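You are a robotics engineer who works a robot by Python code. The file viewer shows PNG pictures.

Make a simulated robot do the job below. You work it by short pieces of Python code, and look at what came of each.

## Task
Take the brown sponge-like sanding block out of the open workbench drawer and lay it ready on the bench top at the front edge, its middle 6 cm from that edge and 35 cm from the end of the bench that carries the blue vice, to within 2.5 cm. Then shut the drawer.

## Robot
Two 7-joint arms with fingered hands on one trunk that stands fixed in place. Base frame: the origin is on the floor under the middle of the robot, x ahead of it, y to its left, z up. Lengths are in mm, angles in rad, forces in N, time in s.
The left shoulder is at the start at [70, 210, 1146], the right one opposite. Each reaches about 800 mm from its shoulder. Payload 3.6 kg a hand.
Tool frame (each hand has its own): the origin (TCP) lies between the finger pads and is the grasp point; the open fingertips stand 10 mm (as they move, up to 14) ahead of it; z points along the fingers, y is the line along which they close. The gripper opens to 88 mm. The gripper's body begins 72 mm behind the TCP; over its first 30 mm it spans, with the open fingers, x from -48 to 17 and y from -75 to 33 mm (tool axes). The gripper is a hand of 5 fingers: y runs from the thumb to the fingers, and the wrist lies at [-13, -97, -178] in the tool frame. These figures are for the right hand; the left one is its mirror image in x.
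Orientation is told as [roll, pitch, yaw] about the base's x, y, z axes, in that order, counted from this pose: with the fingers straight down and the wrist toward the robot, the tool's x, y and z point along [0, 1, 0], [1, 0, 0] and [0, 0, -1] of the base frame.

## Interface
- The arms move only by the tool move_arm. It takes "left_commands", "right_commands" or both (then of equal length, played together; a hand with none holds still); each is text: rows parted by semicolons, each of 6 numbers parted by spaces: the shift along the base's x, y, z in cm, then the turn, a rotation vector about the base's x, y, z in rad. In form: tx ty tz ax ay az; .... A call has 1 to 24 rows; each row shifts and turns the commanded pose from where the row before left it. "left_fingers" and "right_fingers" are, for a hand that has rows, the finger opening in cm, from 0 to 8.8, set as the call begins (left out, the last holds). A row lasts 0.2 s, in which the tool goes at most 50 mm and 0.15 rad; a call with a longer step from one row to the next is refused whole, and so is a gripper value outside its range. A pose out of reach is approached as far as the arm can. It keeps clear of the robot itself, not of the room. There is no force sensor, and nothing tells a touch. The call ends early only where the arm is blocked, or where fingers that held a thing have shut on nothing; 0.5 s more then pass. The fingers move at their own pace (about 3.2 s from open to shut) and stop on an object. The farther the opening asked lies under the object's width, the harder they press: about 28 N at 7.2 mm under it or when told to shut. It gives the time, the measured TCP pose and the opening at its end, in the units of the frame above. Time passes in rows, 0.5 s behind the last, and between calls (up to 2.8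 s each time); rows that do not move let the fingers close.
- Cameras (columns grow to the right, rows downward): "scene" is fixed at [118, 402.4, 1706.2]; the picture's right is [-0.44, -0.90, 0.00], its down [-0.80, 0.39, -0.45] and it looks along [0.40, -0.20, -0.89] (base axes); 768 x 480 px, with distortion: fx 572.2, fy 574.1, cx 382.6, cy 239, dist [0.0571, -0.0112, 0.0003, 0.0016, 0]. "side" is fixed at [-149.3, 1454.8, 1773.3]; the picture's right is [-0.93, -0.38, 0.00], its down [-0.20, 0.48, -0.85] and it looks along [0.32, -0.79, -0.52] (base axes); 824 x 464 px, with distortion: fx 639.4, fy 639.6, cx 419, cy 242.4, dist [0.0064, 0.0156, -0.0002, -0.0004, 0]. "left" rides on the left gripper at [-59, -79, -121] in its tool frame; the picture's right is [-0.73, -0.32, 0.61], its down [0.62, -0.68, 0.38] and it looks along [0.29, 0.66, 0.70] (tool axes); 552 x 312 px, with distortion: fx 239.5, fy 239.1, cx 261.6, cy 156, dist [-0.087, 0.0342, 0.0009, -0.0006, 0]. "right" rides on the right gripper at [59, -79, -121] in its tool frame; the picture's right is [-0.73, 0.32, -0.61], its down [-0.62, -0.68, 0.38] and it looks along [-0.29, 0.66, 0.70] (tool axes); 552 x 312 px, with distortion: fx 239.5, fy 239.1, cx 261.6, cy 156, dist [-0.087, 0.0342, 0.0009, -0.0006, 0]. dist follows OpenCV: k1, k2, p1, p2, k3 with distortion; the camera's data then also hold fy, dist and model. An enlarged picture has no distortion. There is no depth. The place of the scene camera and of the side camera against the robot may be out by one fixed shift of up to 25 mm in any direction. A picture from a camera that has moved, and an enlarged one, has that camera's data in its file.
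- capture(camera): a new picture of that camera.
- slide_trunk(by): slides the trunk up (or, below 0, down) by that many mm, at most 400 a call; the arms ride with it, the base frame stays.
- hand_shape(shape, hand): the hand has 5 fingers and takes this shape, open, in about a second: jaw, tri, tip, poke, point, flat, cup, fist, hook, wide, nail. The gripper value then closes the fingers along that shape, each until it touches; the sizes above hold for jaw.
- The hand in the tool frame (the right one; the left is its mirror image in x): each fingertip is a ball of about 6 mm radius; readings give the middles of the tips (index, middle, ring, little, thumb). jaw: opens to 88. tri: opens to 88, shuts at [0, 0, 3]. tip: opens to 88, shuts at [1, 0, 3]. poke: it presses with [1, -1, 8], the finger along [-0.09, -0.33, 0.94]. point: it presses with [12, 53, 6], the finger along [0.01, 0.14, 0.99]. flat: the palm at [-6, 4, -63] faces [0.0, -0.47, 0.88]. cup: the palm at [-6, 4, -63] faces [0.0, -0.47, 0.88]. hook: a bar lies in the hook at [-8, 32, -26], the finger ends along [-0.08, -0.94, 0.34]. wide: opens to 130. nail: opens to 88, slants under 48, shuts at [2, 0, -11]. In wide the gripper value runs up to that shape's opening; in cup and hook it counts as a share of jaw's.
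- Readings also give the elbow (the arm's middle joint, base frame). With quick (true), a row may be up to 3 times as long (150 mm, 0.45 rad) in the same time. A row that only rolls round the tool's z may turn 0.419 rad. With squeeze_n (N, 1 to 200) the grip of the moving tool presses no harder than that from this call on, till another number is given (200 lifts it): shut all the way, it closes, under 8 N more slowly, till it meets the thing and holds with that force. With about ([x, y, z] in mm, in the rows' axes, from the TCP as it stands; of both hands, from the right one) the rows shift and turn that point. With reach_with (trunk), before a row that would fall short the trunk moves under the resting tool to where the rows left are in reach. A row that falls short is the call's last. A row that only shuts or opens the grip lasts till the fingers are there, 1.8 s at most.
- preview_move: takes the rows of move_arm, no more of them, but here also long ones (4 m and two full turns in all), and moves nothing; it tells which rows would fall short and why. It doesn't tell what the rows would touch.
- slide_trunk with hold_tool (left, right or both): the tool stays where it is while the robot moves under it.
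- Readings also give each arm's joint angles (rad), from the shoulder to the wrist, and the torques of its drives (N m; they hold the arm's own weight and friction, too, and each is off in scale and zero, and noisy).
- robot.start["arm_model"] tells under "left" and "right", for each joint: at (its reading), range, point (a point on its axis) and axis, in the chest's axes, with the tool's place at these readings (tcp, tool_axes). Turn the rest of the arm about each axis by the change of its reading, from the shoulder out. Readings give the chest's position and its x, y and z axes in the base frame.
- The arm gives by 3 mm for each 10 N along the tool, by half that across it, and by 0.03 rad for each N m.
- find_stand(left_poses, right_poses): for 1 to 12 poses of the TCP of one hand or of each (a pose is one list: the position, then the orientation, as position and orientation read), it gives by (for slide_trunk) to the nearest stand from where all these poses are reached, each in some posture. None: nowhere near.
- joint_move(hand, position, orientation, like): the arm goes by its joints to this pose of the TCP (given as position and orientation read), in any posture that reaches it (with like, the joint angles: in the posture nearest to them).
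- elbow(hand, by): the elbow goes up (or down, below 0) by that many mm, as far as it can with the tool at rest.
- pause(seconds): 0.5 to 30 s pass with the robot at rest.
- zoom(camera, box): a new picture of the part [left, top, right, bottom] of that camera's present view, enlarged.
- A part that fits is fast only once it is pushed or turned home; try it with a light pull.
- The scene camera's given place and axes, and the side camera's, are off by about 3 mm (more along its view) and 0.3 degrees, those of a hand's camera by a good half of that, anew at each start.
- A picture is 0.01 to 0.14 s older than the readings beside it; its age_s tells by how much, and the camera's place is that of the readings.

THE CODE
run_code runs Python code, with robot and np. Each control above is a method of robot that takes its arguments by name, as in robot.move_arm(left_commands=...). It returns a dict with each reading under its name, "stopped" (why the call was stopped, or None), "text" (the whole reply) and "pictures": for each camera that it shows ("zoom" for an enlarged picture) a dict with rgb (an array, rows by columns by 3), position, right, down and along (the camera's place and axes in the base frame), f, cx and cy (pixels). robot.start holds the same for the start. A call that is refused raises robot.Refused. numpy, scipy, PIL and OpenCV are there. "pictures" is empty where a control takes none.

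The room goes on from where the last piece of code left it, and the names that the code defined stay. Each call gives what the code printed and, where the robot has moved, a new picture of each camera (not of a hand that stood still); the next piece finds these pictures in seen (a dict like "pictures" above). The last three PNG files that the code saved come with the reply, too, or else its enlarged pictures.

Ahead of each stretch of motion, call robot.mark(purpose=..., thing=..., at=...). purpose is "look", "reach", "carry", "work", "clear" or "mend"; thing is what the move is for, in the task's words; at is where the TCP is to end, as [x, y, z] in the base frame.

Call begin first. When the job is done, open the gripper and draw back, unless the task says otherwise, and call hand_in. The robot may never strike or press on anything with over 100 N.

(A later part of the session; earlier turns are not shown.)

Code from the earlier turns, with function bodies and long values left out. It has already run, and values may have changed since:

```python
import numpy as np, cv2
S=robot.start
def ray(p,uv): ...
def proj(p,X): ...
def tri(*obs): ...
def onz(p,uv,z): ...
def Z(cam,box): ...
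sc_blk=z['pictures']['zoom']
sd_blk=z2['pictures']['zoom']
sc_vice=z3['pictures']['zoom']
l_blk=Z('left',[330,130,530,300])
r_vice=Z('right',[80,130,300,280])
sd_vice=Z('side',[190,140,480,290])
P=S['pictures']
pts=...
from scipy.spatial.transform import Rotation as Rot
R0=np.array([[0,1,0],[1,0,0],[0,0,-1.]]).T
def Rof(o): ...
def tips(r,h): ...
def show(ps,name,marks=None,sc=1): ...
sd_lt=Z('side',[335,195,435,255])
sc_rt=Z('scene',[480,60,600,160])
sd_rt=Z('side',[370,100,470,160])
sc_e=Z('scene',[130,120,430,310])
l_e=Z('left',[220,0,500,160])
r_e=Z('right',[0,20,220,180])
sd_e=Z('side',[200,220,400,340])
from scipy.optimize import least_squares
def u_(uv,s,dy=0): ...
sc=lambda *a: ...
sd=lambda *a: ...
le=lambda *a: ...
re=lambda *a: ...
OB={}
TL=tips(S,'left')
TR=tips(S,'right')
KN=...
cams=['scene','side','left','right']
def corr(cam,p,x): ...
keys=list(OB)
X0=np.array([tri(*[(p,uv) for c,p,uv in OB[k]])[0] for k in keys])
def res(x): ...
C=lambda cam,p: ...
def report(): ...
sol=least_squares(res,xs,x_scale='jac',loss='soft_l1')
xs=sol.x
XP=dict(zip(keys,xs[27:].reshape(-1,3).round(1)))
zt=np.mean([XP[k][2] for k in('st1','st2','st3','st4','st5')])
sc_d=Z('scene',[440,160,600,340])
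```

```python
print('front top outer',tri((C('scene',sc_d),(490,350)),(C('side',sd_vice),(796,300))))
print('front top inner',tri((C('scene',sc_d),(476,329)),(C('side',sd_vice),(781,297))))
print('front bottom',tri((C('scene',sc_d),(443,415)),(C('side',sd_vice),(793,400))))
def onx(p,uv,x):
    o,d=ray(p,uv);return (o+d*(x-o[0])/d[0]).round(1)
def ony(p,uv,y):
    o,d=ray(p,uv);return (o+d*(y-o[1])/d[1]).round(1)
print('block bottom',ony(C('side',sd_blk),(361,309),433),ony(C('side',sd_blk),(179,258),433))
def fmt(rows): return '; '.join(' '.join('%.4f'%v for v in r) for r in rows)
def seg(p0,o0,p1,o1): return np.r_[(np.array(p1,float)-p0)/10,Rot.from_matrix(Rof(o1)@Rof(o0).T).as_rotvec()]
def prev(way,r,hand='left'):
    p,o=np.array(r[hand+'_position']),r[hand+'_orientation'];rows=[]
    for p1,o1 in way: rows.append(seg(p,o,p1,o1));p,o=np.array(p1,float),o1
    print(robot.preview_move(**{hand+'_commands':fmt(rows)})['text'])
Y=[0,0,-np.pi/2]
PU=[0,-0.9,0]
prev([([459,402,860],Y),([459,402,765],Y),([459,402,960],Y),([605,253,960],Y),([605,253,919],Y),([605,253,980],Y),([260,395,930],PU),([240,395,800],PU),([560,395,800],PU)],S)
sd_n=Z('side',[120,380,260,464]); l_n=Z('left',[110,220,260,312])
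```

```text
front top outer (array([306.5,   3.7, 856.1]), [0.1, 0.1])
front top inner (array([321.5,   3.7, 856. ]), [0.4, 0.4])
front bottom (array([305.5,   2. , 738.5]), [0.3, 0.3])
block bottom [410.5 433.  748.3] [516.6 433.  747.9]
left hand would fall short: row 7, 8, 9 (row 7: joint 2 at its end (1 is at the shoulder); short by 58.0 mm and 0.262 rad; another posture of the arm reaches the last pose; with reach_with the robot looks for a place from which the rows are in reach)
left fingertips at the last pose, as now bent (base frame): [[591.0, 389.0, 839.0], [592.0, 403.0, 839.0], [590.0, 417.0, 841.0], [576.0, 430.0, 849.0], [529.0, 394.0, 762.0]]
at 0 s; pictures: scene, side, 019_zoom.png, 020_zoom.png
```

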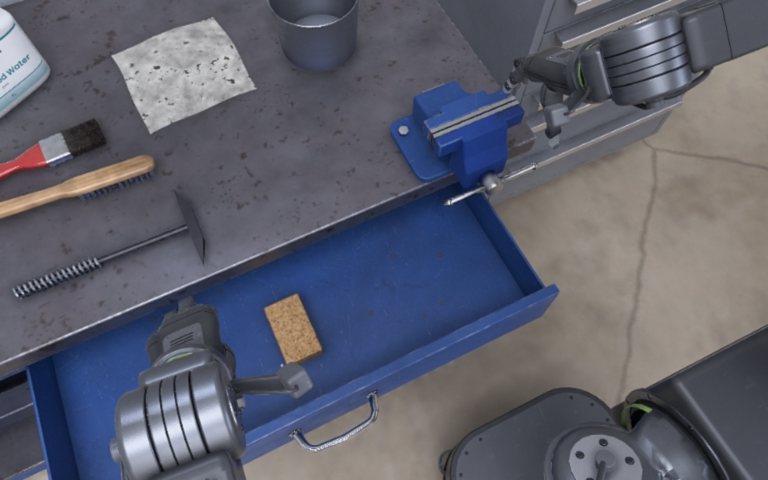

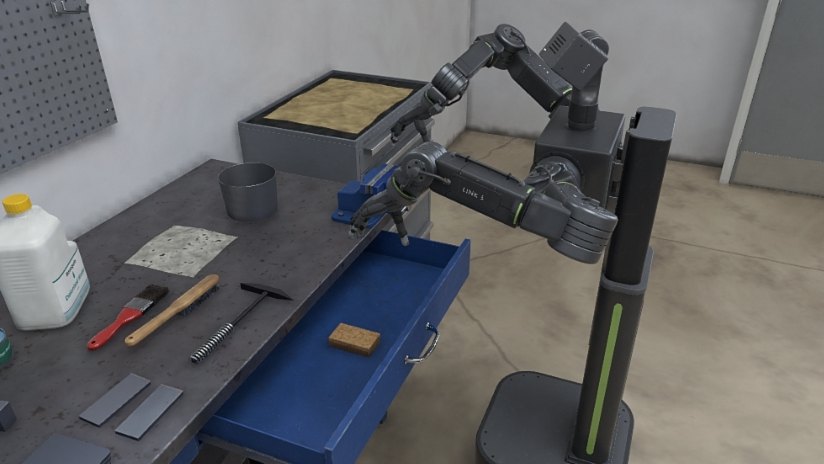

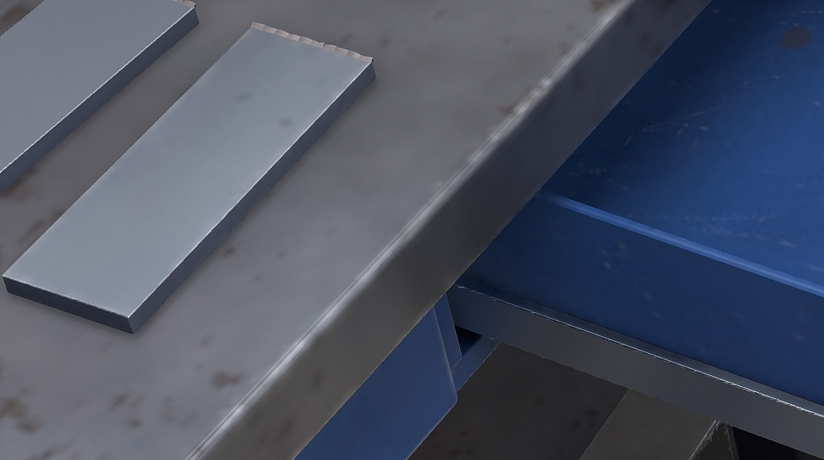

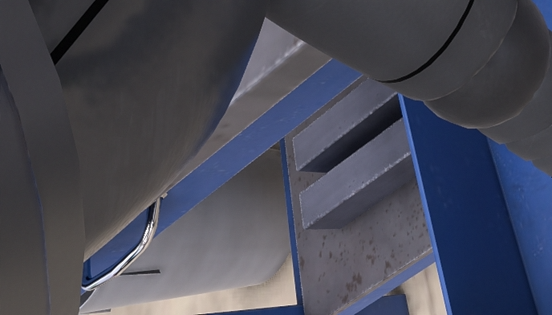

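```python
for uv in [(457,399),(408,459)]: print('closed face',onz(C('side',sd_n),uv,738.5))
for uv in [(780,2),(500,459)]: print('open face',onz(C('side',sd_blk),uv,738.5))
print('bench underside',onx(C('side',sd_n),(445,292),548))
print('handle bar',onz(C('scene',sc_blk),(440,410),798.5),onz(C('side',sd_blk),(650,270),798.5),onz(C('left',l_blk),(400,269),798.5))
def prev(way,r,hand='left',tag=''):
    p,o=np.array(r[hand+'_position']),r[hand+'_orientation'];rows=[]
    for p1,o1 in way: rows.append(seg(p,o,p1,o1));p,o=np.array(p1,float),o1
    t=robot.preview_move(**{hand+'_commands':fmt(rows)})
    print(tag,t['text'].split('\n')[0][:200]); return t
base=[([459,402,860],Y),([459,402,765],Y),([459,402,960],Y),([605,253,960],Y),([605,253,919],Y),([605,253,980],Y)]
for y in (270,395,520):
  for PU in ([0,-0.5,0],[0,-0.7,0],[0,-0.7,-0.5],[0.7,0,-1.57],[0.5,-0.5,-0.8]):
    t=prev(base+[([260,y,930],PU),([245,y,800],PU),([560,y,800],PU)],S,tag=str((y,PU)))
for y in (100,250):
  for PU in ([0,-0.5,0],[0,-0.8,0],[0,-0.7,0.5]):
    t=prev([([270,y,930],PU),([265,y,800],PU),([560,y,800],PU)],S,'right',tag=str((y,PU)))
print(t.keys())
```

```text
closed face [606.1 807.7 738.5]
closed face [604.9 836.3 738.5]
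open face [304.3  83.8 738.5]
open face [305.5 495.1 738.5]
bench underside [548.  851.9 864.3]
handle bar [262.5 396.5 798.5] [263.7 403.1 798.5] [264.8 400.2 798.5]
(270, [0, -0.5, 0]) left hand would fall short: row 7, 8, 9 (row 7: joint 4 at its end (1 is at the shoulder); short by 130.0 mm and 0.611 rad; another posture of the arm reaches the last pose; with reach_with the robot 
(270, [0, -0.7, 0]) left hand would fall short: row 7, 8, 9 (row 7: joint 4 at its end (1 is at the shoulder); short by 132.0 mm and 0.628 rad; another posture of the arm reaches the last pose; with reach_with the robot 
(270, [0, -0.7, -0.5]) left hand would fall short: row 7, 8, 9 (row 7: joint 4 at its end (1 is at the shoulder); short by 68.0 mm and 0.244 rad; another posture of the arm reaches the last pose; with reach_with the robot l
(270, [0.7, 0, -1.57]) left hand would fall short: row 7, 8 (row 7: joint 4 at its end (1 is at the shoulder); short by 76.0 mm and 0.157 rad; another posture of the arm reaches the last pose; with reach_with the robot look
(270, [0.5, -0.5, -0.8]) left hand would fall short: row 7, 8, 9 (row 7: joint 4 at its end (1 is at the shoulder); short by 111.0 mm and 0.349 rad; another posture of the arm reaches the last pose; with reach_with the robot 
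(395, [0, -0.5, 0]) left hand would fall short: row 7, 8 (row 7: joint 4 at its end (1 is at the shoulder); short by 61.0 mm and 0.279 rad; another posture of the arm reaches the last pose; with reach_with the robot look
(395, [0, -0.7, 0]) left hand would fall short: row 7, 8, 9 (row 7: joint 2, 4 at its end (1 is at the shoulder); short by 38.0 mm and 0.175 rad; another posture of the arm reaches the last pose; with reach_with the robo
(395, [0, -0.7, -0.5]) left hand would fall short: row 9 (row 9: joint 2, 3 at its end (1 is at the shoulder); short by 215.0 mm and 0.0 rad; another posture of the arm reaches the last pose; with reach_with the robot looks
(395, [0.7, 0, -1.57]) every row is in reach
(395, [0.5, -0.5, -0.8]) left hand would fall short: row 9 (row 9: joint 2, 3 at its end (1 is at the shoulder); short by 227.0 mm and 0.0 rad; another posture of the arm reaches the last pose; with reach_with the robot looks
(520, [0, -0.5, 0]) left hand would fall short: row 9 (row 9: joint 2, 3 at its end (1 is at the shoulder); short by 102.0 mm and 0.0 rad; another posture of the arm reaches the last pose; with reach_with the robot looks
(520, [0, -0.7, 0]) left hand would fall short: row 7, 8, 9 (row 7: joint 2, 5 at its end (1 is at the shoulder); short by 13.0 mm and 0.052 rad; another posture of the arm reaches the last pose; with reach_with the robo
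(520, [0, -0.7, -0.5]) left hand would fall short: row 9 (row 9: joint 1, 3 at its end (1 is at the shoulder); short by 132.0 mm and 0.0 rad; another posture of the arm reaches the last pose; with reach_with the robot looks
(520, [0.7, 0, -1.57]) left hand would fall short: row 9 (row 9: joint 3, 5 at its end (1 is at the shoulder); short by 167.0 mm and 0.0 rad; another posture of the arm reaches the last pose; with reach_with the robot looks
(520, [0.5, -0.5, -0.8]) left hand would fall short: row 9 (row 9: joint 1, 3 at its end (1 is at the shoulder); short by 103.0 mm and 0.0 rad; another posture of the arm reaches the last pose; with reach_with the robot looks
(100, [0, -0.5, 0]) right hand would fall short: row 1, 2, 3 (row 1: the arm would meet the robot's body; short by 96.0 mm and 0.175 rad; another posture of the arm reaches the last pose; with reach_with the robot looks 
(100, [0, -0.8, 0]) right hand would fall short: row 1, 2, 3 (row 1: the arm would meet the robot's body; short by 127.0 mm and 0.349 rad; another posture of the arm reaches the last pose; with reach_with the robot looks
(100, [0, -0.7, 0.5]) right hand would fall short: row 1, 2, 3 (row 1: the arm would meet the robot's body; short by 92.0 mm and 0.262 rad; another posture of the arm reaches the last pose; with reach_with the robot looks 
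(250, [0, -0.5, 0]) right hand would fall short: row 1, 2, 3 (row 1: the arm would meet the robot's body; short by 166.0 mm and 0.227 rad; no clear posture reaches the last pose from here; it does with the tool turned by
(250, [0, -0.8, 0]) right hand would fall short: row 1, 2, 3 (row 1: the arm would meet the robot's body; short by 190.0 mm and 0.419 rad; no clear posture reaches the last pose from here; with reach_with the robot looks
(250, [0, -0.7, 0.5]) right hand would fall short: row 1, 2, 3 (row 1: the arm would meet the robot's body; short by 135.0 mm and 0.314 rad; another posture of the arm reaches the last pose; with reach_with the robot looks
dict_keys(['stopped', 'text', 'right hand would fall short', 'right fingertips at the last pose, as now bent (base frame)', 'pictures'])
at 0 s; pictures: scene, side
```

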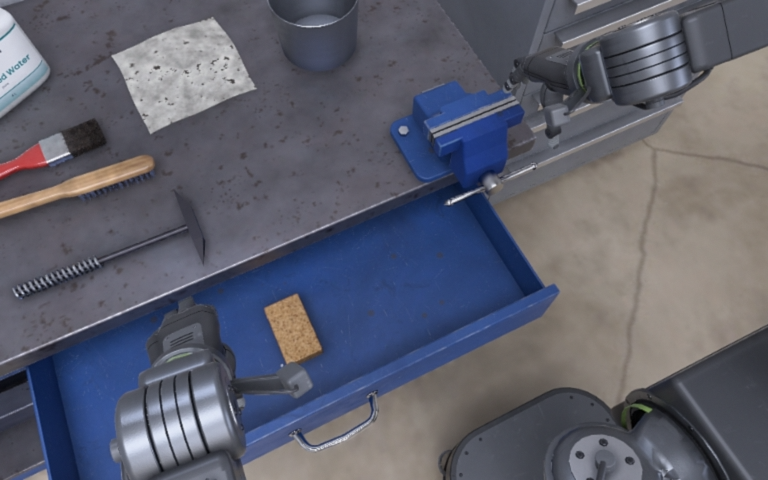

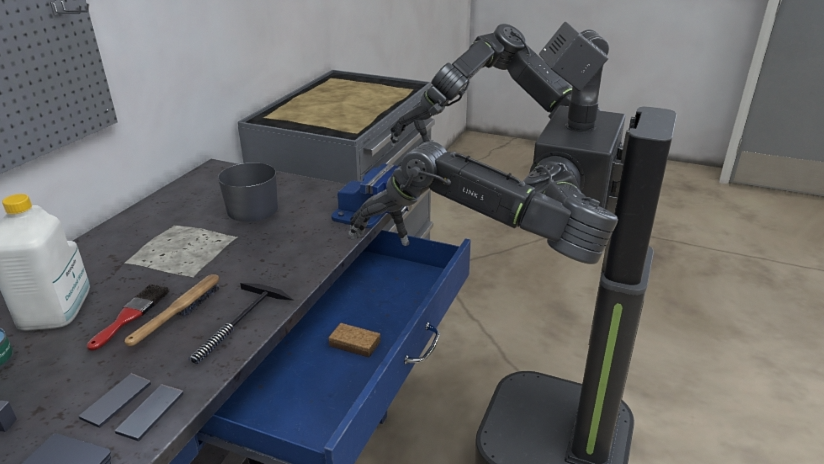

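```python
AM=S['arm_model']['left']; CH=np.array(S['chest position']); CA=np.array(S['chest axes']).T
rng=np.array(AM['range'])
def fk(q,dz=0):
    R=np.eye(3);t=np.zeros(3);J=[]
    for i in range(7):
        p=np.array(AM['point'][i]);a=np.array(AM['axis'][i]);a=a/np.linalg.norm(a)
        J.append(R@p+t)
        Ri=Rot.from_rotvec(a*(q[i]-AM['at'][i])).as_matrix()
        t=t+R@(p-Ri@p);R=R@Ri
    c=CH+[0,0,dz]
    return c+CA@(R@np.array(AM['tcp'])+t),CA@R@np.array(AM['tool_axes']).T,c+np.array(J)@CA.T
def ik(p,o,q0,w=0.5,dz=0):
    Rt=Rof(o)
    def f(q):
        a,R,_=fk(q,dz);return np.r_[a-p,200*Rot.from_matrix(R@Rt.T).as_rotvec(),w*(q-q0)]
    s=least_squares(f,np.clip(q0,rng[:,0]+1e-3,rng[:,1]-1e-3),bounds=(rng[:,0],rng[:,1]),max_nfev=80);return s.x,np.linalg.norm(s.fun[:6])
q0=np.array(S['left_joint angles'])
def track(way,q,p,o,n=8):
    p=np.array(p,float)
    for p1,o1 in way:
        d=seg(p,o,p1,o1)
        for k in range(1,n+1):
            ok=Rot.from_matrix(Rot.from_rotvec(d[3:]*k/n).as_matrix()@Rof(o)@R0.T).as_euler('xyz')
            q,e=ik(p+d[:3]*10*k/n,ok,q,w=3)
        print(p1,np.round(o1,2),q.round(2),round(e,1),'elbow',fk(q)[2][3].round(),'wrist',fk(q)[2][5].round())
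        p,o=np.array(p1,float),o1
    return q
PU=[1.1,0,-1.57]
q=track(base+[([260,395,930],PU),([235,395,800],PU),([555,395,800],PU)],q0,S['left_position'],S['left_orientation'])
for PU in ([0.9,0,-1.57],[1.1,0,-1.57],[1.3,0,-1.57],[1.1,0,-1.3],[1.1,0,-1.8]):
    t=prev(base+[([260,410,930],PU),([235,410,795],PU),([560,410,795],PU)],S,tag=str(PU))
```

```text
[459, 402, 860] [ 0.    0.   -1.57] [ 1.04  1.24 -1.21  1.33  2.1  -1.39 -1.62] 0.0 elbow [ 184.  491. 1092.] wrist [ 472.  499. 1038.]
[459, 402, 765] [ 0.    0.   -1.57] [ 0.9   1.11 -1.25  1.14  2.11 -1.27 -1.8 ] 0.0 elbow [ 202.  472. 1054.] wrist [472. 499. 943.]
[459, 402, 960] [ 0.    0.   -1.57] [ 1.91  1.28 -2.04  1.4   2.34 -1.41 -1.58] 0.1 elbow [ 181.  496. 1171.] wrist [ 471.  499. 1138.]
[605, 253, 960] [ 0.    0.   -1.57] [ 1.72  0.66 -1.96  0.89  2.51 -1.34 -1.52] 0.0 elbow [ 328.  376. 1174.] wrist [ 618.  350. 1138.]
[605, 253, 919] [ 0.    0.   -1.57] [ 1.64  0.64 -1.96  0.86  2.51 -1.29 -1.57] 0.0 elbow [ 331.  373. 1154.] wrist [ 618.  350. 1097.]
[605, 253, 980] [ 0.    0.   -1.57] [ 1.76  0.66 -1.96  0.88  2.51 -1.37 -1.49] 0.0 elbow [ 327.  375. 1183.] wrist [ 618.  350. 1158.]
[260, 395, 930] [ 1.1   0.   -1.57] [ 1.8   2.57 -2.06  2.25  2.41 -0.93 -2.76] 0.1 elbow [-164.  398. 1079.] wrist [ 107.  492. 1022.]
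[235, 395, 800] [ 1.1   0.   -1.57] [ 1.97  2.57 -2.44  1.99  2.3  -0.94 -3.  ] 13.2 elbow [-149.  393. 1030.] wrist [ 94. 494. 903.]
[555, 395, 800] [ 1.1   0.   -1.57] [ 2.97  2.57 -2.57  1.65  1.68 -1.22 -2.48] 109.8 elbow [ 51. 390. 897.] wrist [306. 528. 934.]
[0.9, 0, -1.57] left hand would fall short: row 9 (row 9: joint 2, 3 at its end (1 is at the shoulder); short by 164.0 mm and 0.0 rad; another posture of the arm reaches the last pose; with reach_with the robot looks
[1.1, 0, -1.57] left hand would fall short: row 8, 9 (row 8: joint 2, 7 at its end (1 is at the shoulder); short by 47.0 mm and 0.017 rad; another posture of the arm reaches the last pose; with reach_with the robot l
[1.3, 0, -1.57] left hand would fall short: row 7, 8, 9 (row 7: joint 2, 7 at its end (1 is at the shoulder); short by 14.0 mm and 0.052 rad; another posture of the arm reaches the last pose; with reach_with the robo
[1.1, 0, -1.3] left hand would fall short: row 8, 9 (row 8: joint 2, 7 at its end (1 is at the shoulder); short by 125.0 mm and 0.0 rad; another posture of the arm reaches the last pose; with reach_with the robot lo
[1.1, 0, -1.8] left hand would fall short: row 8, 9 (row 8: joint 2, 7 at its end (1 is at the shoulder); short by 24.0 mm and 0.0 rad; another posture of the arm reaches the last pose; with reach_with the robot loo
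at 0 s; pictures: scene, side
```

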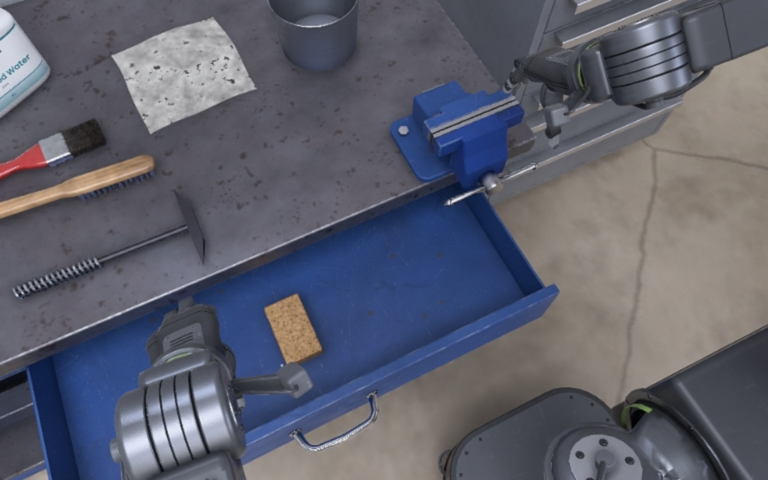

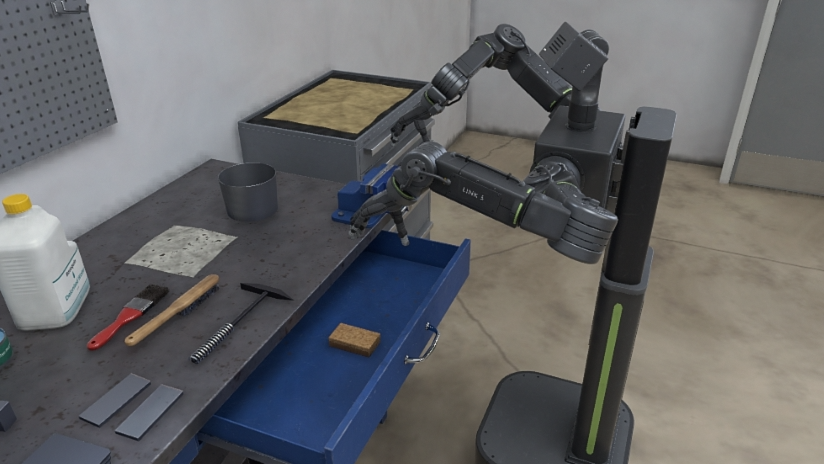

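```python
O0=[0,0,0]
base0=[([459,402,860],Y),([459,402,765],Y),([459,402,950],Y),([609,249,960],O0),([609,249,919],O0),([609,249,965],O0)]
for nm,b in (('yaw0',base0),('yaw90',base)):
  for PU in ([0,-0.5,0],[0,-0.7,0],[0,-0.9,0],[0,-0.7,-0.4],[0,-0.9,-0.4],[0.7,0,-1.57],[0.9,0,-1.57]):
    t=prev(b+[([450,400,910],PU),([245,420,890],PU),([230,410,800],PU),([560,410,800],PU)],S,tag=nm+str(PU))
PU=[0,-0.7,0]
q=track(base0+[([450,400,910],PU),([245,420,890],PU),([230,410,800],PU),([560,410,800],PU)],q0,S['left_position'],S['left_orientation'])
```

```text
yaw0[0, -0.5, 0] left hand would fall short: row 10 (row 10: joint 2, 3 at its end (1 is at the shoulder); short by 283.0 mm and 0.0 rad; another posture of the arm reaches the last pose; with reach_with the robot loo
yaw0[0, -0.7, 0] every row is in reach
yaw0[0, -0.9, 0] left hand would fall short: row 9, 10 (row 9: joint 3, 6 at its end (1 is at the shoulder); short by 45.0 mm and 0.0 rad; another posture of the arm reaches the last pose; with reach_with the robot lo
yaw0[0, -0.7, -0.4] left hand would fall short: row 10 (row 10: joint 2, 3 at its end (1 is at the shoulder); short by 209.0 mm and 0.0 rad; another posture of the arm reaches the last pose; with reach_with the robot loo
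yaw0[0, -0.9, -0.4] left hand would fall short: row 7, 8, 9, 10 (row 7: joint 7 at its end (1 is at the shoulder); short by 41.0 mm and 0.175 rad; another posture of the arm reaches the last pose; with reach_with the rob
yaw0[0.7, 0, -1.57] every row is in reach
yaw0[0.9, 0, -1.57] left hand would fall short: row 10 (row 10: joint 2, 3 at its end (1 is at the shoulder); short by 164.0 mm and 0.0 rad; another posture of the arm reaches the last pose; with reach_with the robot loo
yaw90[0, -0.5, 0] left hand would fall short: row 10 (row 10: joint 2, 3 at its end (1 is at the shoulder); short by 285.0 mm and 0.0 rad; another posture of the arm reaches the last pose; with reach_with the robot loo
yaw90[0, -0.7, 0] left hand would fall short: row 8 (row 8: joint 2 at its end (1 is at the shoulder); short by 61.0 mm and 0.0 rad; another posture of the arm reaches the last pose; with reach_with the robot looks for
yaw90[0, -0.9, 0] left hand would fall short: row 7, 9, 10 (row 7: joint 3, 5 at its end (1 is at the shoulder); short by 73.0 mm and 0.576 rad; another posture of the arm reaches the last pose; with reach_with the rob
yaw90[0, -0.7, -0.4] left hand would fall short: row 10 (row 10: joint 2, 3 at its end (1 is at the shoulder); short by 212.0 mm and 0.0 rad; another posture of the arm reaches the last pose; with reach_with the robot loo
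yaw90[0, -0.9, -0.4] left hand would fall short: row 7 (row 7: joint 5 at its end (1 is at the shoulder); short by 87.0 mm and 0.559 rad; another posture of the arm reaches the last pose; with reach_with the robot looks f
yaw90[0.7, 0, -1.57] every row is in reach
yaw90[0.9, 0, -1.57] left hand would fall short: row 10 (row 10: joint 3, 7 at its end (1 is at the shoulder); short by 183.0 mm and 0.0 rad; another posture of the arm reaches the last pose; with reach_with the robot loo
[459, 402, 860] [ 0.    0.   -1.57] [ 1.04  1.24 -1.21  1.33  2.1  -1.39 -1.62] 0.0 elbow [ 184.  491. 1092.] wrist [ 472.  499. 1038.]
[459, 402, 765] [ 0.    0.   -1.57] [ 0.9   1.11 -1.25  1.14  2.11 -1.27 -1.8 ] 0.0 elbow [ 202.  472. 1054.] wrist [472. 499. 943.]
[459, 402, 950] [ 0.    0.   -1.57] [ 1.8   1.29 -1.93  1.4   2.31 -1.41 -1.57] 0.1 elbow [ 181.  497. 1162.] wrist [ 471.  499. 1128.]
[609, 249, 960] [0 0 0] [ 1.93  0.86 -2.1   1.67  1.24 -0.86  0.98] 0.0 elbow [ 280.  426. 1209.] wrist [ 512.  262. 1138.]
[609, 249, 919] [0 0 0] [ 1.85  0.85 -2.12  1.65  1.14 -0.8   1.06] 0.0 elbow [ 287.  423. 1192.] wrist [ 512.  262. 1097.]
[609, 249, 965] [0 0 0] [ 1.94  0.86 -2.09  1.67  1.25 -0.87  0.98] 0.0 elbow [ 280.  426. 1211.] wrist [ 512.  262. 1143.]
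[450, 400, 910] [ 0.  -0.7  0. ] [ 1.93  1.87 -2.46  2.2  -0.67 -0.47  1.95] 0.1 elbow [  11.  509. 1100.] wrist [261. 413. 984.]
[245, 420, 890] [ 0.  -0.7  0. ] [ 1.3   2.39 -2.34  2.34 -1.96 -0.58  2.97] 0.0 elbow [-137.  435. 1183.] wrist [ 56. 433. 964.]
[230, 410, 800] [ 0.  -0.7  0. ] [ 1.02  1.78 -2.57  2.11 -1.62 -1.26  2.71] 0.0 elbow [  16.  513. 1151.] wrist [ 41. 423. 874.]
[560, 410, 800] [ 0.  -0.7  0. ] [ 1.32  1.2  -2.19  1.6  -0.98 -0.75  2.66] 0.0 elbow [ 193.  488. 1096.] wrist [371. 423. 874.]
at 0 s; pictures: scene, side
```

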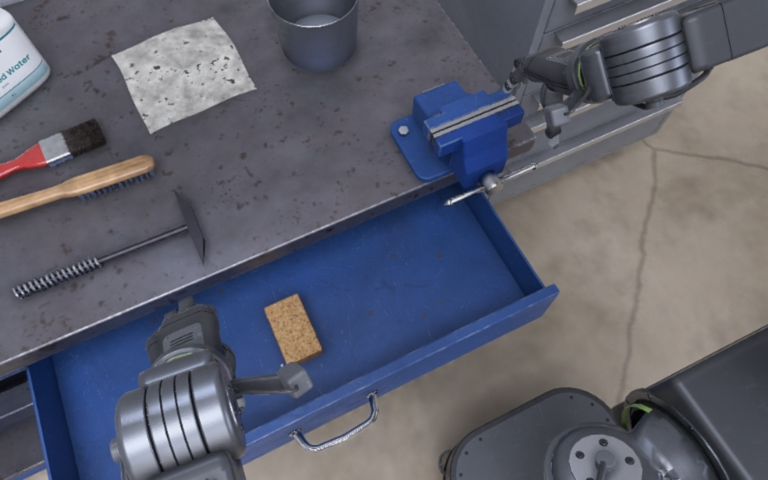

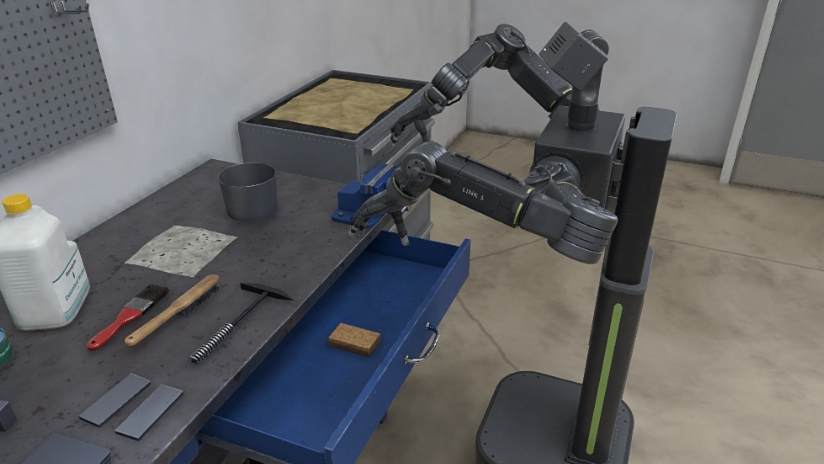

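```python
from scipy.spatial.transform import Slerp
from scipy.ndimage import gaussian_filter1d
cmd={'p':np.array(S['left_position'],float),'o':list(S['left_orientation'])}
def plan(way,step=40,rstep=0.135,blend=0,start=None,ramp=2):
    st=start or cmd
    Ps=np.array([st['p']]+[w[0] for w in way],float); Rs=Rot.from_matrix([Rof(st['o'])]+[Rof(w[1]) for w in way])
    L=np.r_[0,np.cumsum([max(np.linalg.norm(Ps[i+1]-Ps[i])/step,(Rs[i+1]*Rs[i].inv()).magnitude()/rstep,1e-6) for i in range(len(way))])]
    n=1
    while True:
        v=np.array([min(1,(k+1)/(ramp+1),(n-k)/(ramp+1)) for k in range(n)])
        if v.sum()>=L[-1]: break
        n+=1
    s=np.clip(np.r_[0,np.cumsum(v)]/v.sum()*L[-1],0,L[-1])
    sl=Slerp(L,Rs); pp=[];rr=[]
    for x in s:
        b=min(blend,x,L[-1]-x); xx=np.clip(x+np.linspace(-b,b,15),0,L[-1])
        pp.append([np.interp(xx,L,Ps[:,j]).mean() for j in range(3)]); rr.append(sl(xx).mean())
    pp=np.array(pp)
    rows=[np.r_[(pp[k+1]-pp[k])/10,(rr[k+1]*rr[k].inv()).as_rotvec()] for k in range(n)]
    return rows,pp,rr
def brief(r):
    print({k:r[k] for k in r if k.startswith('left') or k in('stopped','time_s','chest position','right_position')})
def go(way,fingers=None,extra={},**kw):
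    global last
    rows,pp,rr=plan(way,**kw)
    a=dict(left_commands=fmt(rows),**extra)
    if fingers is not None: a['left_fingers']=fingers
    last=robot.move_arm(**a); cmd['p']=np.array(way[-1][0],float);cmd['o']=list(way[-1][1]); print(len(rows),'rows');brief(last);return last
robot.mark(purpose='reach',thing='brown sanding block',at=[459,402,765])
r=go([([459,402,835],Y)])
lp=Z('left',[130,60,450,312])
corn=[XP[k] for k in 'ABCD']
show([lp],'a.png',[proj(lp,corn)],sc=2)
```

```text
14 rows
{'stopped': None, 'time_s': 4.0, 'left_position': [456.6, 401.7, 836.8], 'left_orientation': [0.001, -0.002, -1.567], 'left_finger_gap': 87.5, 'left_shape': 'jaw', 'left_fingertips': [[-4.7, 48.9, 2.2], [9.5, 50.0, 3.5], [23.4, 50.0, 0.4], [35.8, 47.3, -15.9], [0.7, -50.6, 0.8]], 'left_joint angles': [1.005, 1.236, -1.229, 1.332, 2.105, -1.333, -1.648], 'left_joint torques': [10.97, 7.13, 4.94, 0.55, 0.5, -0.12, -0.05], 'left_elbow': [185.3, 491.3, 1086.6], 'right_position': [473.0, 20.0, 1111.5], "left joints allow a turn about the tool's z of": [0.175, -1.047], 'chest position': [2.7, 2.1, 1146.1]}
at 4 s; pictures: scene, left, side, a.png
```

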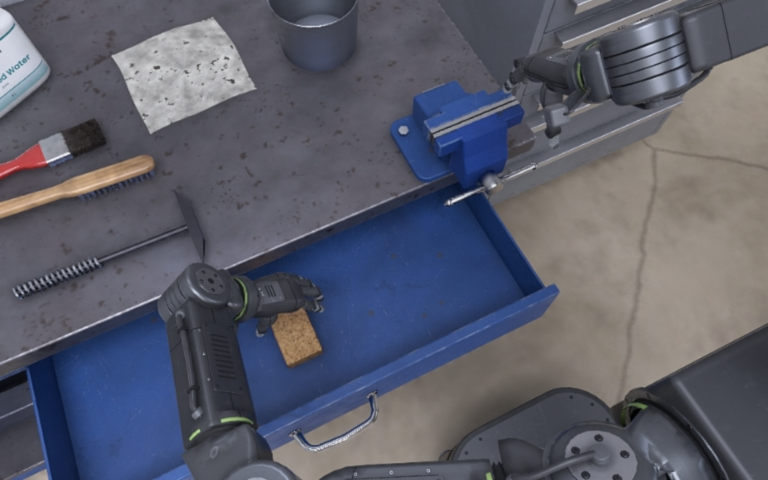

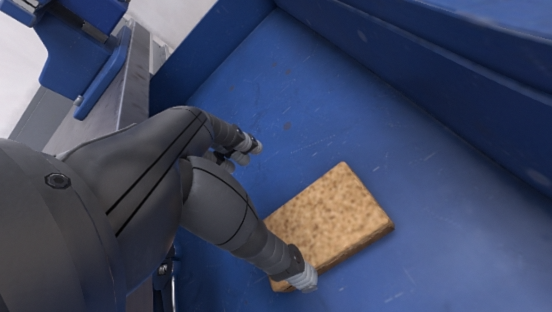

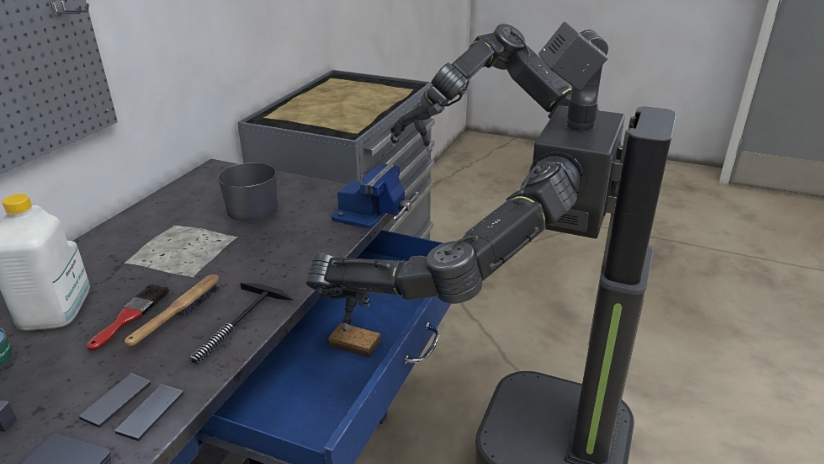

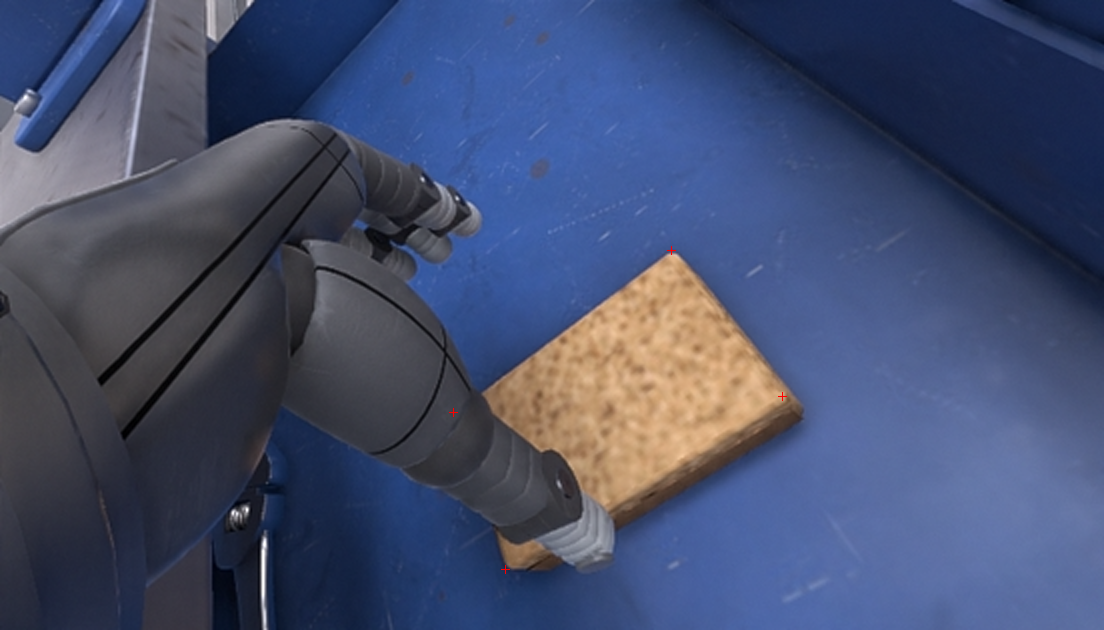

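```python
r=go([([460,402.5,764],Y)],step=25,ramp=1)
r=robot.move_arm(left_commands='0 0 0 0 0 0',left_fingers=0,squeeze_n=15);brief(r)
a=Z('side',[290,270,430,370]);b=Z('scene',[220,270,380,390])
```

```text
4 rows
{'stopped': None, 'time_s': 5.3, 'left_position': [458.3, 402.7, 768.0], 'left_orientation': [0.001, -0.002, -1.567], 'left_finger_gap': 87.5, 'left_shape': 'jaw', 'left_fingertips': [[-4.7, 48.9, 2.2], [9.5, 50.0, 3.5], [23.4, 50.0, 0.4], [35.8, 47.3, -15.9], [0.7, -50.6, 0.8]], 'left_joint angles': [0.937, 1.134, -1.304, 1.173, 2.136, -1.244, -1.791], 'left_joint torques': [11.39, 6.89, 4.5, 0.58, 0.39, -0.14, -0.09], 'left_elbow': [199.9, 476.7, 1061.2], 'right_position': [473.0, 19.9, 1111.5], "left joints allow a turn about the tool's z of": [0.349, -1.047], 'chest position': [2.8, 2.1, 1146.3]}
{'stopped': None, 'time_s': 7.4, 'left_position': [458.4, 402.4, 768.2], 'left_orientation': [0.001, 0.0, -1.567], 'left_finger_gap': 55.2, 'left_shape': 'jaw', 'left_fingertips': [[-4.8, 33.8, 2.2], [9.8, 34.2, 3.1], [22.8, 34.3, -0.8], [36.1, 33.2, -9.8], [-1.1, -35.3, 2.6]], 'left_joint angles': [0.937, 1.134, -1.304, 1.175, 2.136, -1.243, -1.789], 'left_joint torques': [11.11, 7.89, 4.54, 0.58, 0.5, -0.2, -0.09], 'left_elbow': [199.9, 476.7, 1061.2], 'right_position': [473.0, 19.9, 1111.5], "left joints allow a turn about the tool's z of": [0.349, -1.047], 'chest position': [2.8, 2.1, 1146.3]}
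at 7 s; pictures: scene, left, side, 070_zoom.png, 071_zoom.png
```

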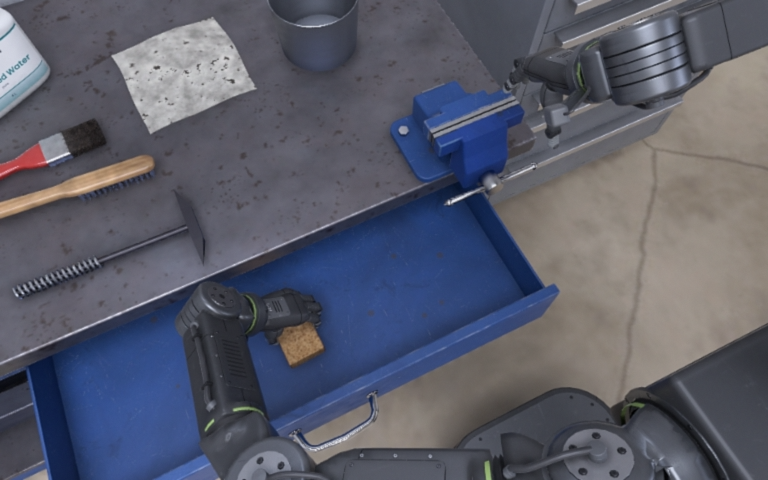

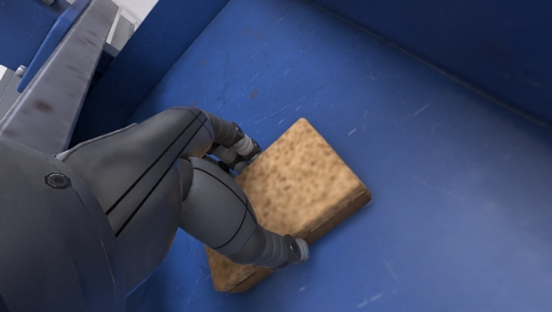

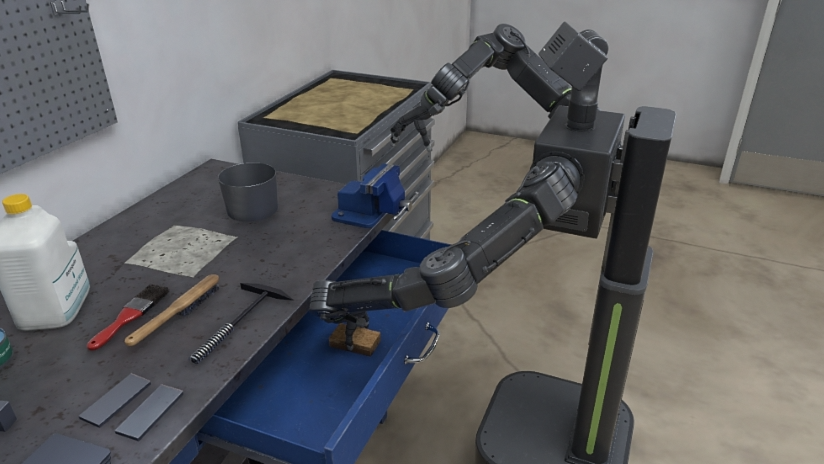

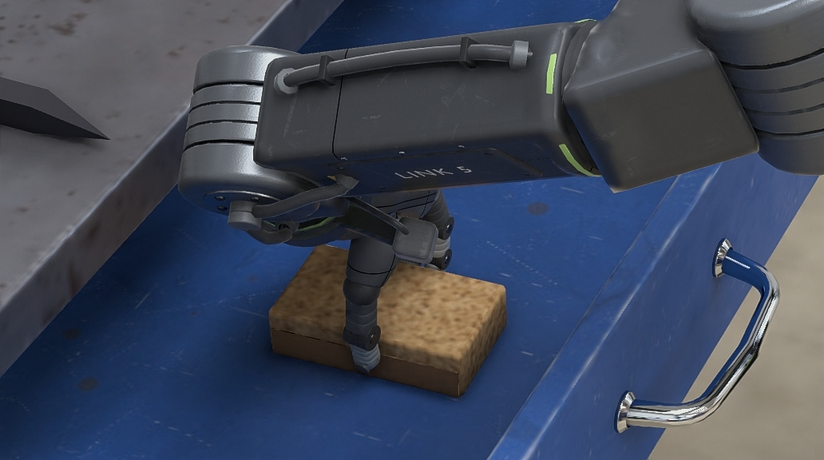

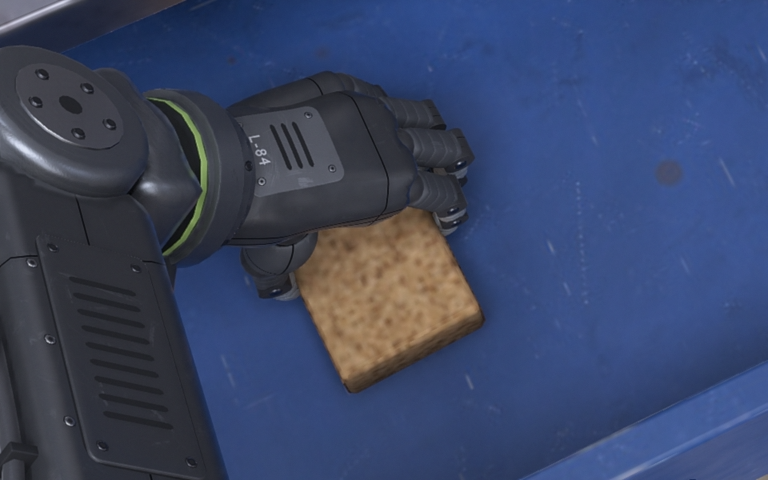

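```python
grasp=r; held0=seen['left']
qn=np.array(r['left_joint angles'])
rs=np.random.RandomState(0)
for PU in ([0,-0.7,0],[0,-0.7,-0.4],[0.9,0,-1.57],[0.45,-0.6,-0.8]):
    sols=[]
    for i in range(40):
        q,e=ik(np.array([235,410,790]),PU,rs.uniform(rng[:,0],rng[:,1]),w=0.3)
        if e<1 and q[1]<1.5: sols.append(q)
    print(PU)
    for q in sorted(sols,key=lambda q:q[1])[::2]: print('  ',q.round(2),fk(q)[2][3].round())
now={'left_position':cmd['p'],'left_orientation':cmd['o']}
for yw in (0,-1.571):
    O=[0,0,yw]
    b=[([455,402,945],Y),([607,251,955],O),([607,251,921],O),([607,251,965],O)]
    track(b,qn,cmd['p'],cmd['o'])
    for PU in ([0,-0.6,0],[0,-0.7,0],[0,-0.8,0],[0,-0.7,0.3]):
      for mid in ([([480,350,950],PU),([245,420,890],PU)],[([520,280,955],[0,-0.4,yw*.7]),([420,340,890],PU),([245,410,880],PU)]):
        prev(b+mid+[([230,410,785],PU),([560,410,785],PU)],now,tag=str((yw,PU,len(mid))))
```

```text
[0, -0.7, 0]
   [-0.26 -0.34  1.4   2.07  1.53 -1.41 -1.41] [ -3. 134. 857.]
   [-0.26 -0.34  1.4   2.07 -1.62  1.41  1.73] [ -3. 134. 857.]
   [-0.44 -0.3   1.24  2.07  1.62 -1.24 -1.41] [-49. 146. 869.]
   [-0.54 -0.26  1.14  2.07  1.69 -1.12 -1.42] [-76. 157. 880.]
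   [-0.88 -0.03  0.83  2.07  2.   -0.72 -1.56] [-154.  221.  934.]
   [-1.13  0.26  0.6   2.07  2.67 -0.42 -2.08] [-184.  305. 1000.]
   [-1.15  0.29  0.58  2.07 -0.36  0.4   0.97] [-185.  313. 1007.]
[0, -0.7, -0.4]
   [-0.55  0.02  1.09  1.87  1.83 -1.41 -1.5 ] [-80. 242. 879.]
   [-0.55  0.02  1.09  1.87  1.83 -1.41 -1.5 ] [-80. 242. 879.]
   [-0.7   0.11  0.97  1.87  1.97 -1.25 -1.56] [-112.  266.  904.]
   [-0.96  0.33  0.75  1.87 -0.82  0.94  1.37] [-151.  329.  967.]
   [ 2.32  1.4   2.27  1.87  1.31  1.41 -0.22] [ 104.  516. 1153.]
   [ 2.97  1.45  1.72  1.87  1.23  1.31 -0.18] [  76.  518. 1155.]
[0.9, 0, -1.57]
   [-0.79  0.29  0.9   1.96  1.8  -1.41 -2.6 ] [-121.  320.  931.]
   [-0.79  0.29  0.9   1.96  1.8  -1.41 -2.6 ] [-121.  320.  931.]
   [-0.99  0.45  0.8   1.96 -1.16  1.17  0.46] [-141.  363.  982.]
   [-1.09  0.55  0.76  1.96  2.09 -1.05 -2.75] [-144.  386. 1011.]
   [ 1.91  0.98  2.43  1.96  1.34  1.41 -1.43] [ 222.  476. 1176.]
   [ 2.44  1.21  2.18  1.96 -2.05 -1.09  1.83] [ 138.  505. 1201.]
   [ 2.97  1.29  1.81  1.96  0.91  0.93 -1.19] [  87.  512. 1203.]
[0.45, -0.6, -0.8]
   [-0.59  0.02  1.07  1.92  1.82 -1.41 -1.86] [-88. 240. 884.]
   [-0.72  0.1   0.96  1.92  1.94 -1.26 -1.91] [-118.  264.  908.]
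   [-0.78  0.15  0.91  1.92  2.   -1.18 -1.95] [-130.  277.  921.]
   [-1.15  0.5   0.65  1.92 -0.55  0.78  0.78] [-158.  373. 1019.]
   [ 2.24  1.35  2.32  1.92  1.32  1.41 -0.63] [ 118.  514. 1159.]
   [ 2.3   1.36  2.28  1.92  1.31  1.4  -0.63] [ 114.  515. 1160.]
[455, 402, 945] [ 0.    0.   -1.57] [ 1.74  1.31 -1.86  1.42  2.29 -1.41 -1.56] 0.2 elbow [ 177.  499. 1156.] wrist [ 467.  499. 1123.]
[607, 251, 955] [0 0 0] [ 1.85  0.89 -2.    1.67  1.19 -0.91  0.97] 0.0 elbow [ 278.  432. 1194.] wrist [ 510.  264. 1133.]
[607, 251, 921] [0 0 0] [ 1.79  0.88 -2.02  1.66  1.12 -0.85  1.02] 0.0 elbow [ 283.  430. 1180.] wrist [ 510.  264. 1099.]
[607, 251, 965] [0 0 0] [ 1.87  0.89 -2.    1.68  1.21 -0.92  0.95] 0.0 elbow [ 277.  432. 1197.] wrist [ 510.  264. 1143.]
(0, [0, -0.6, 0], 2) left hand would fall short: row 6 (row 6: joint 2 at its end (1 is at the shoulder); short by 42.0 mm and 0.0 rad; another posture of the arm reaches the last pose; with reach_with the robot looks for
(0, [0, -0.6, 0], 3) every row is in reach
(0, [0, -0.7, 0], 2) every row is in reach
(0, [0, -0.7, 0], 3) every row is in reach
(0, [0, -0.8, 0], 2) left hand would fall short: row 7 (row 7: joint 3, 6 at its end (1 is at the shoulder); short by 23.0 mm and 0.0 rad; another posture of the arm reaches the last pose; with reach_with the robot looks 
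(0, [0, -0.8, 0], 3) left hand would fall short: row 8 (row 8: joint 3, 6 at its end (1 is at the shoulder); short by 25.0 mm and 0.0 rad; another posture of the arm reaches the last pose; with reach_with the robot looks 
(0, [0, -0.7, 0.3], 2) left hand would fall short: row 6, 7, 8 (row 6: joint 4 at its end (1 is at the shoulder); short by 192.0 mm and 0.0 rad; another posture of the arm reaches the last pose; with reach_with the robot lo
(0, [0, -0.7, 0.3], 3) left hand would fall short: row 7, 8, 9 (row 7: joint 4 at its end (1 is at the shoulder); short by 148.0 mm and 0.0 rad; another posture of the arm reaches the last pose; with reach_with the robot lo
[455, 402, 945] [ 0.    0.   -1.57] [ 1.74  1.31 -1.86  1.42  2.29 -1.41 -1.56] 0.2 elbow [ 177.  499. 1156.] wrist [ 467.  499. 1123.]
[607, 251, 955] [ 0.    0.   -1.57] [ 1.65  0.66 -1.81  0.87  2.39 -1.37 -1.48] 0.0 elbow [ 329.  376. 1159.] wrist [ 620.  348. 1133.]
[607, 251, 921] [ 0.    0.   -1.57] [ 1.58  0.65 -1.81  0.85  2.39 -1.33 -1.52] 0.0 elbow [ 331.  373. 1143.] wrist [ 620.  348. 1099.]
[607, 251, 965] [ 0.    0.   -1.57] [ 1.67  0.66 -1.81  0.87  2.39 -1.38 -1.47] 0.0 elbow [ 329.  376. 1164.] wrist [ 620.  348. 1143.]
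(-1.571, [0, -0.6, 0], 2) left hand would fall short: row 6 (row 6: joint 2 at its end (1 is at the shoulder); short by 43.0 mm and 0.0 rad; another posture of the arm reaches the last pose; with reach_with the robot looks for
(-1.571, [0, -0.6, 0], 3) left hand would fall short: row 6 (row 6: the arm can't take that pose from this posture; short by 64.0 mm and 0.541 rad; another posture of the arm reaches the last pose; with reach_with the robot lo
(-1.571, [0, -0.7, 0], 2) every row is in reach
(-1.571, [0, -0.7, 0], 3) every row is in reach
(-1.571, [0, -0.8, 0], 2) left hand would fall short: row 7 (row 7: joint 3, 6 at its end (1 is at the shoulder); short by 23.0 mm and 0.0 rad; another posture of the arm reaches the last pose; with reach_with the robot looks 
(-1.571, [0, -0.8, 0], 3) left hand would fall short: row 8 (row 8: joint 3, 6 at its end (1 is at the shoulder); short by 23.0 mm and 0.0 rad; another posture of the arm reaches the last pose; with reach_with the robot looks 
(-1.571, [0, -0.7, 0.3], 2) left hand would fall short: row 6, 7, 8 (row 6: joint 4 at its end (1 is at the shoulder); short by 194.0 mm and 0.0 rad; another posture of the arm reaches the last pose; with reach_with the robot lo
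(-1.571, [0, -0.7, 0.3], 3) left hand would fall short: row 7, 8, 9 (row 7: joint 4 at its end (1 is at the shoulder); short by 141.0 mm and 0.0 rad; another posture of the arm reaches the last pose; with reach_with the robot lo
at 7 s; pictures: scene, side
```

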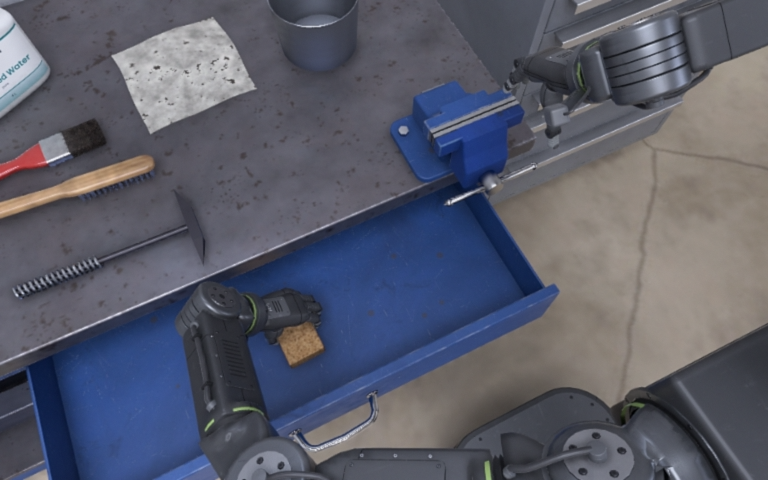

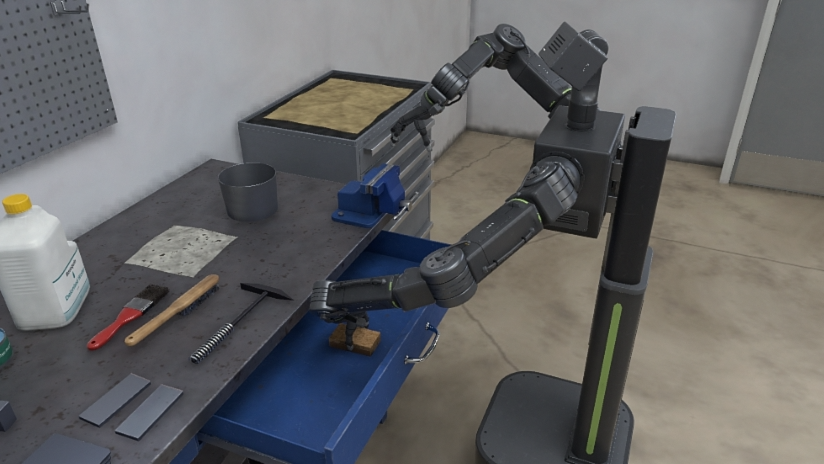

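```python
way=[([458,398,962],Y),([606,253,962],O0),([610,249,936],O0)]
rows,pp,rr=plan(way,blend=1.3)
box=np.array([[4+a*55,b*31,21] for a in(-1,1) for b in(-1,1)])
ok=True
for p,R in zip(pp,rr):
    c=p+R.apply(box)
    if c[:,0].max()>530 and c[:,2].min()<912: ok=False
t=robot.preview_move(left_commands=fmt(rows))['text'].split('\n')[0];print(len(rows),ok,t)
if ok and 'every row' in t:
    robot.mark(purpose='carry',thing='brown sanding block',at=[609,249,921])
    r=go(way,blend=1.3)
    sd_h=Z('side',[260,200,400,290]);sc_h=Z('scene',[250,110,430,250])
```

```text
20 True every row is in reach
20 rows
{'stopped': None, 'time_s': 12.0, 'left_position': [610.1, 248.5, 936.2], 'left_orientation': [-0.002, 0.003, 0.001], 'left_finger_gap': 56.0, 'left_shape': 'jaw', 'left_fingertips': [[-4.5, 33.8, 5.1], [9.1, 33.8, 2.9], [22.8, 34.3, -0.8], [35.1, 33.7, -10.2], [-1.1, -35.3, 2.6]], 'left_joint angles': [1.689, 0.913, -1.827, 1.676, 1.107, -0.967, 0.955], 'left_joint torques': [15.14, -0.65, 5.73, -0.27, -0.32, 0.26, -0.02], 'left_elbow': [280.5, 433.8, 1160.2], 'right_position': [473.0, 20.0, 1111.5], "left joints allow a turn about the tool's z of": [1.571, -1.571], 'chest position': [3.5, 0.6, 1145.1]}
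at 12 s; pictures: scene, left, side, 092_zoom.png, 093_zoom.png
```

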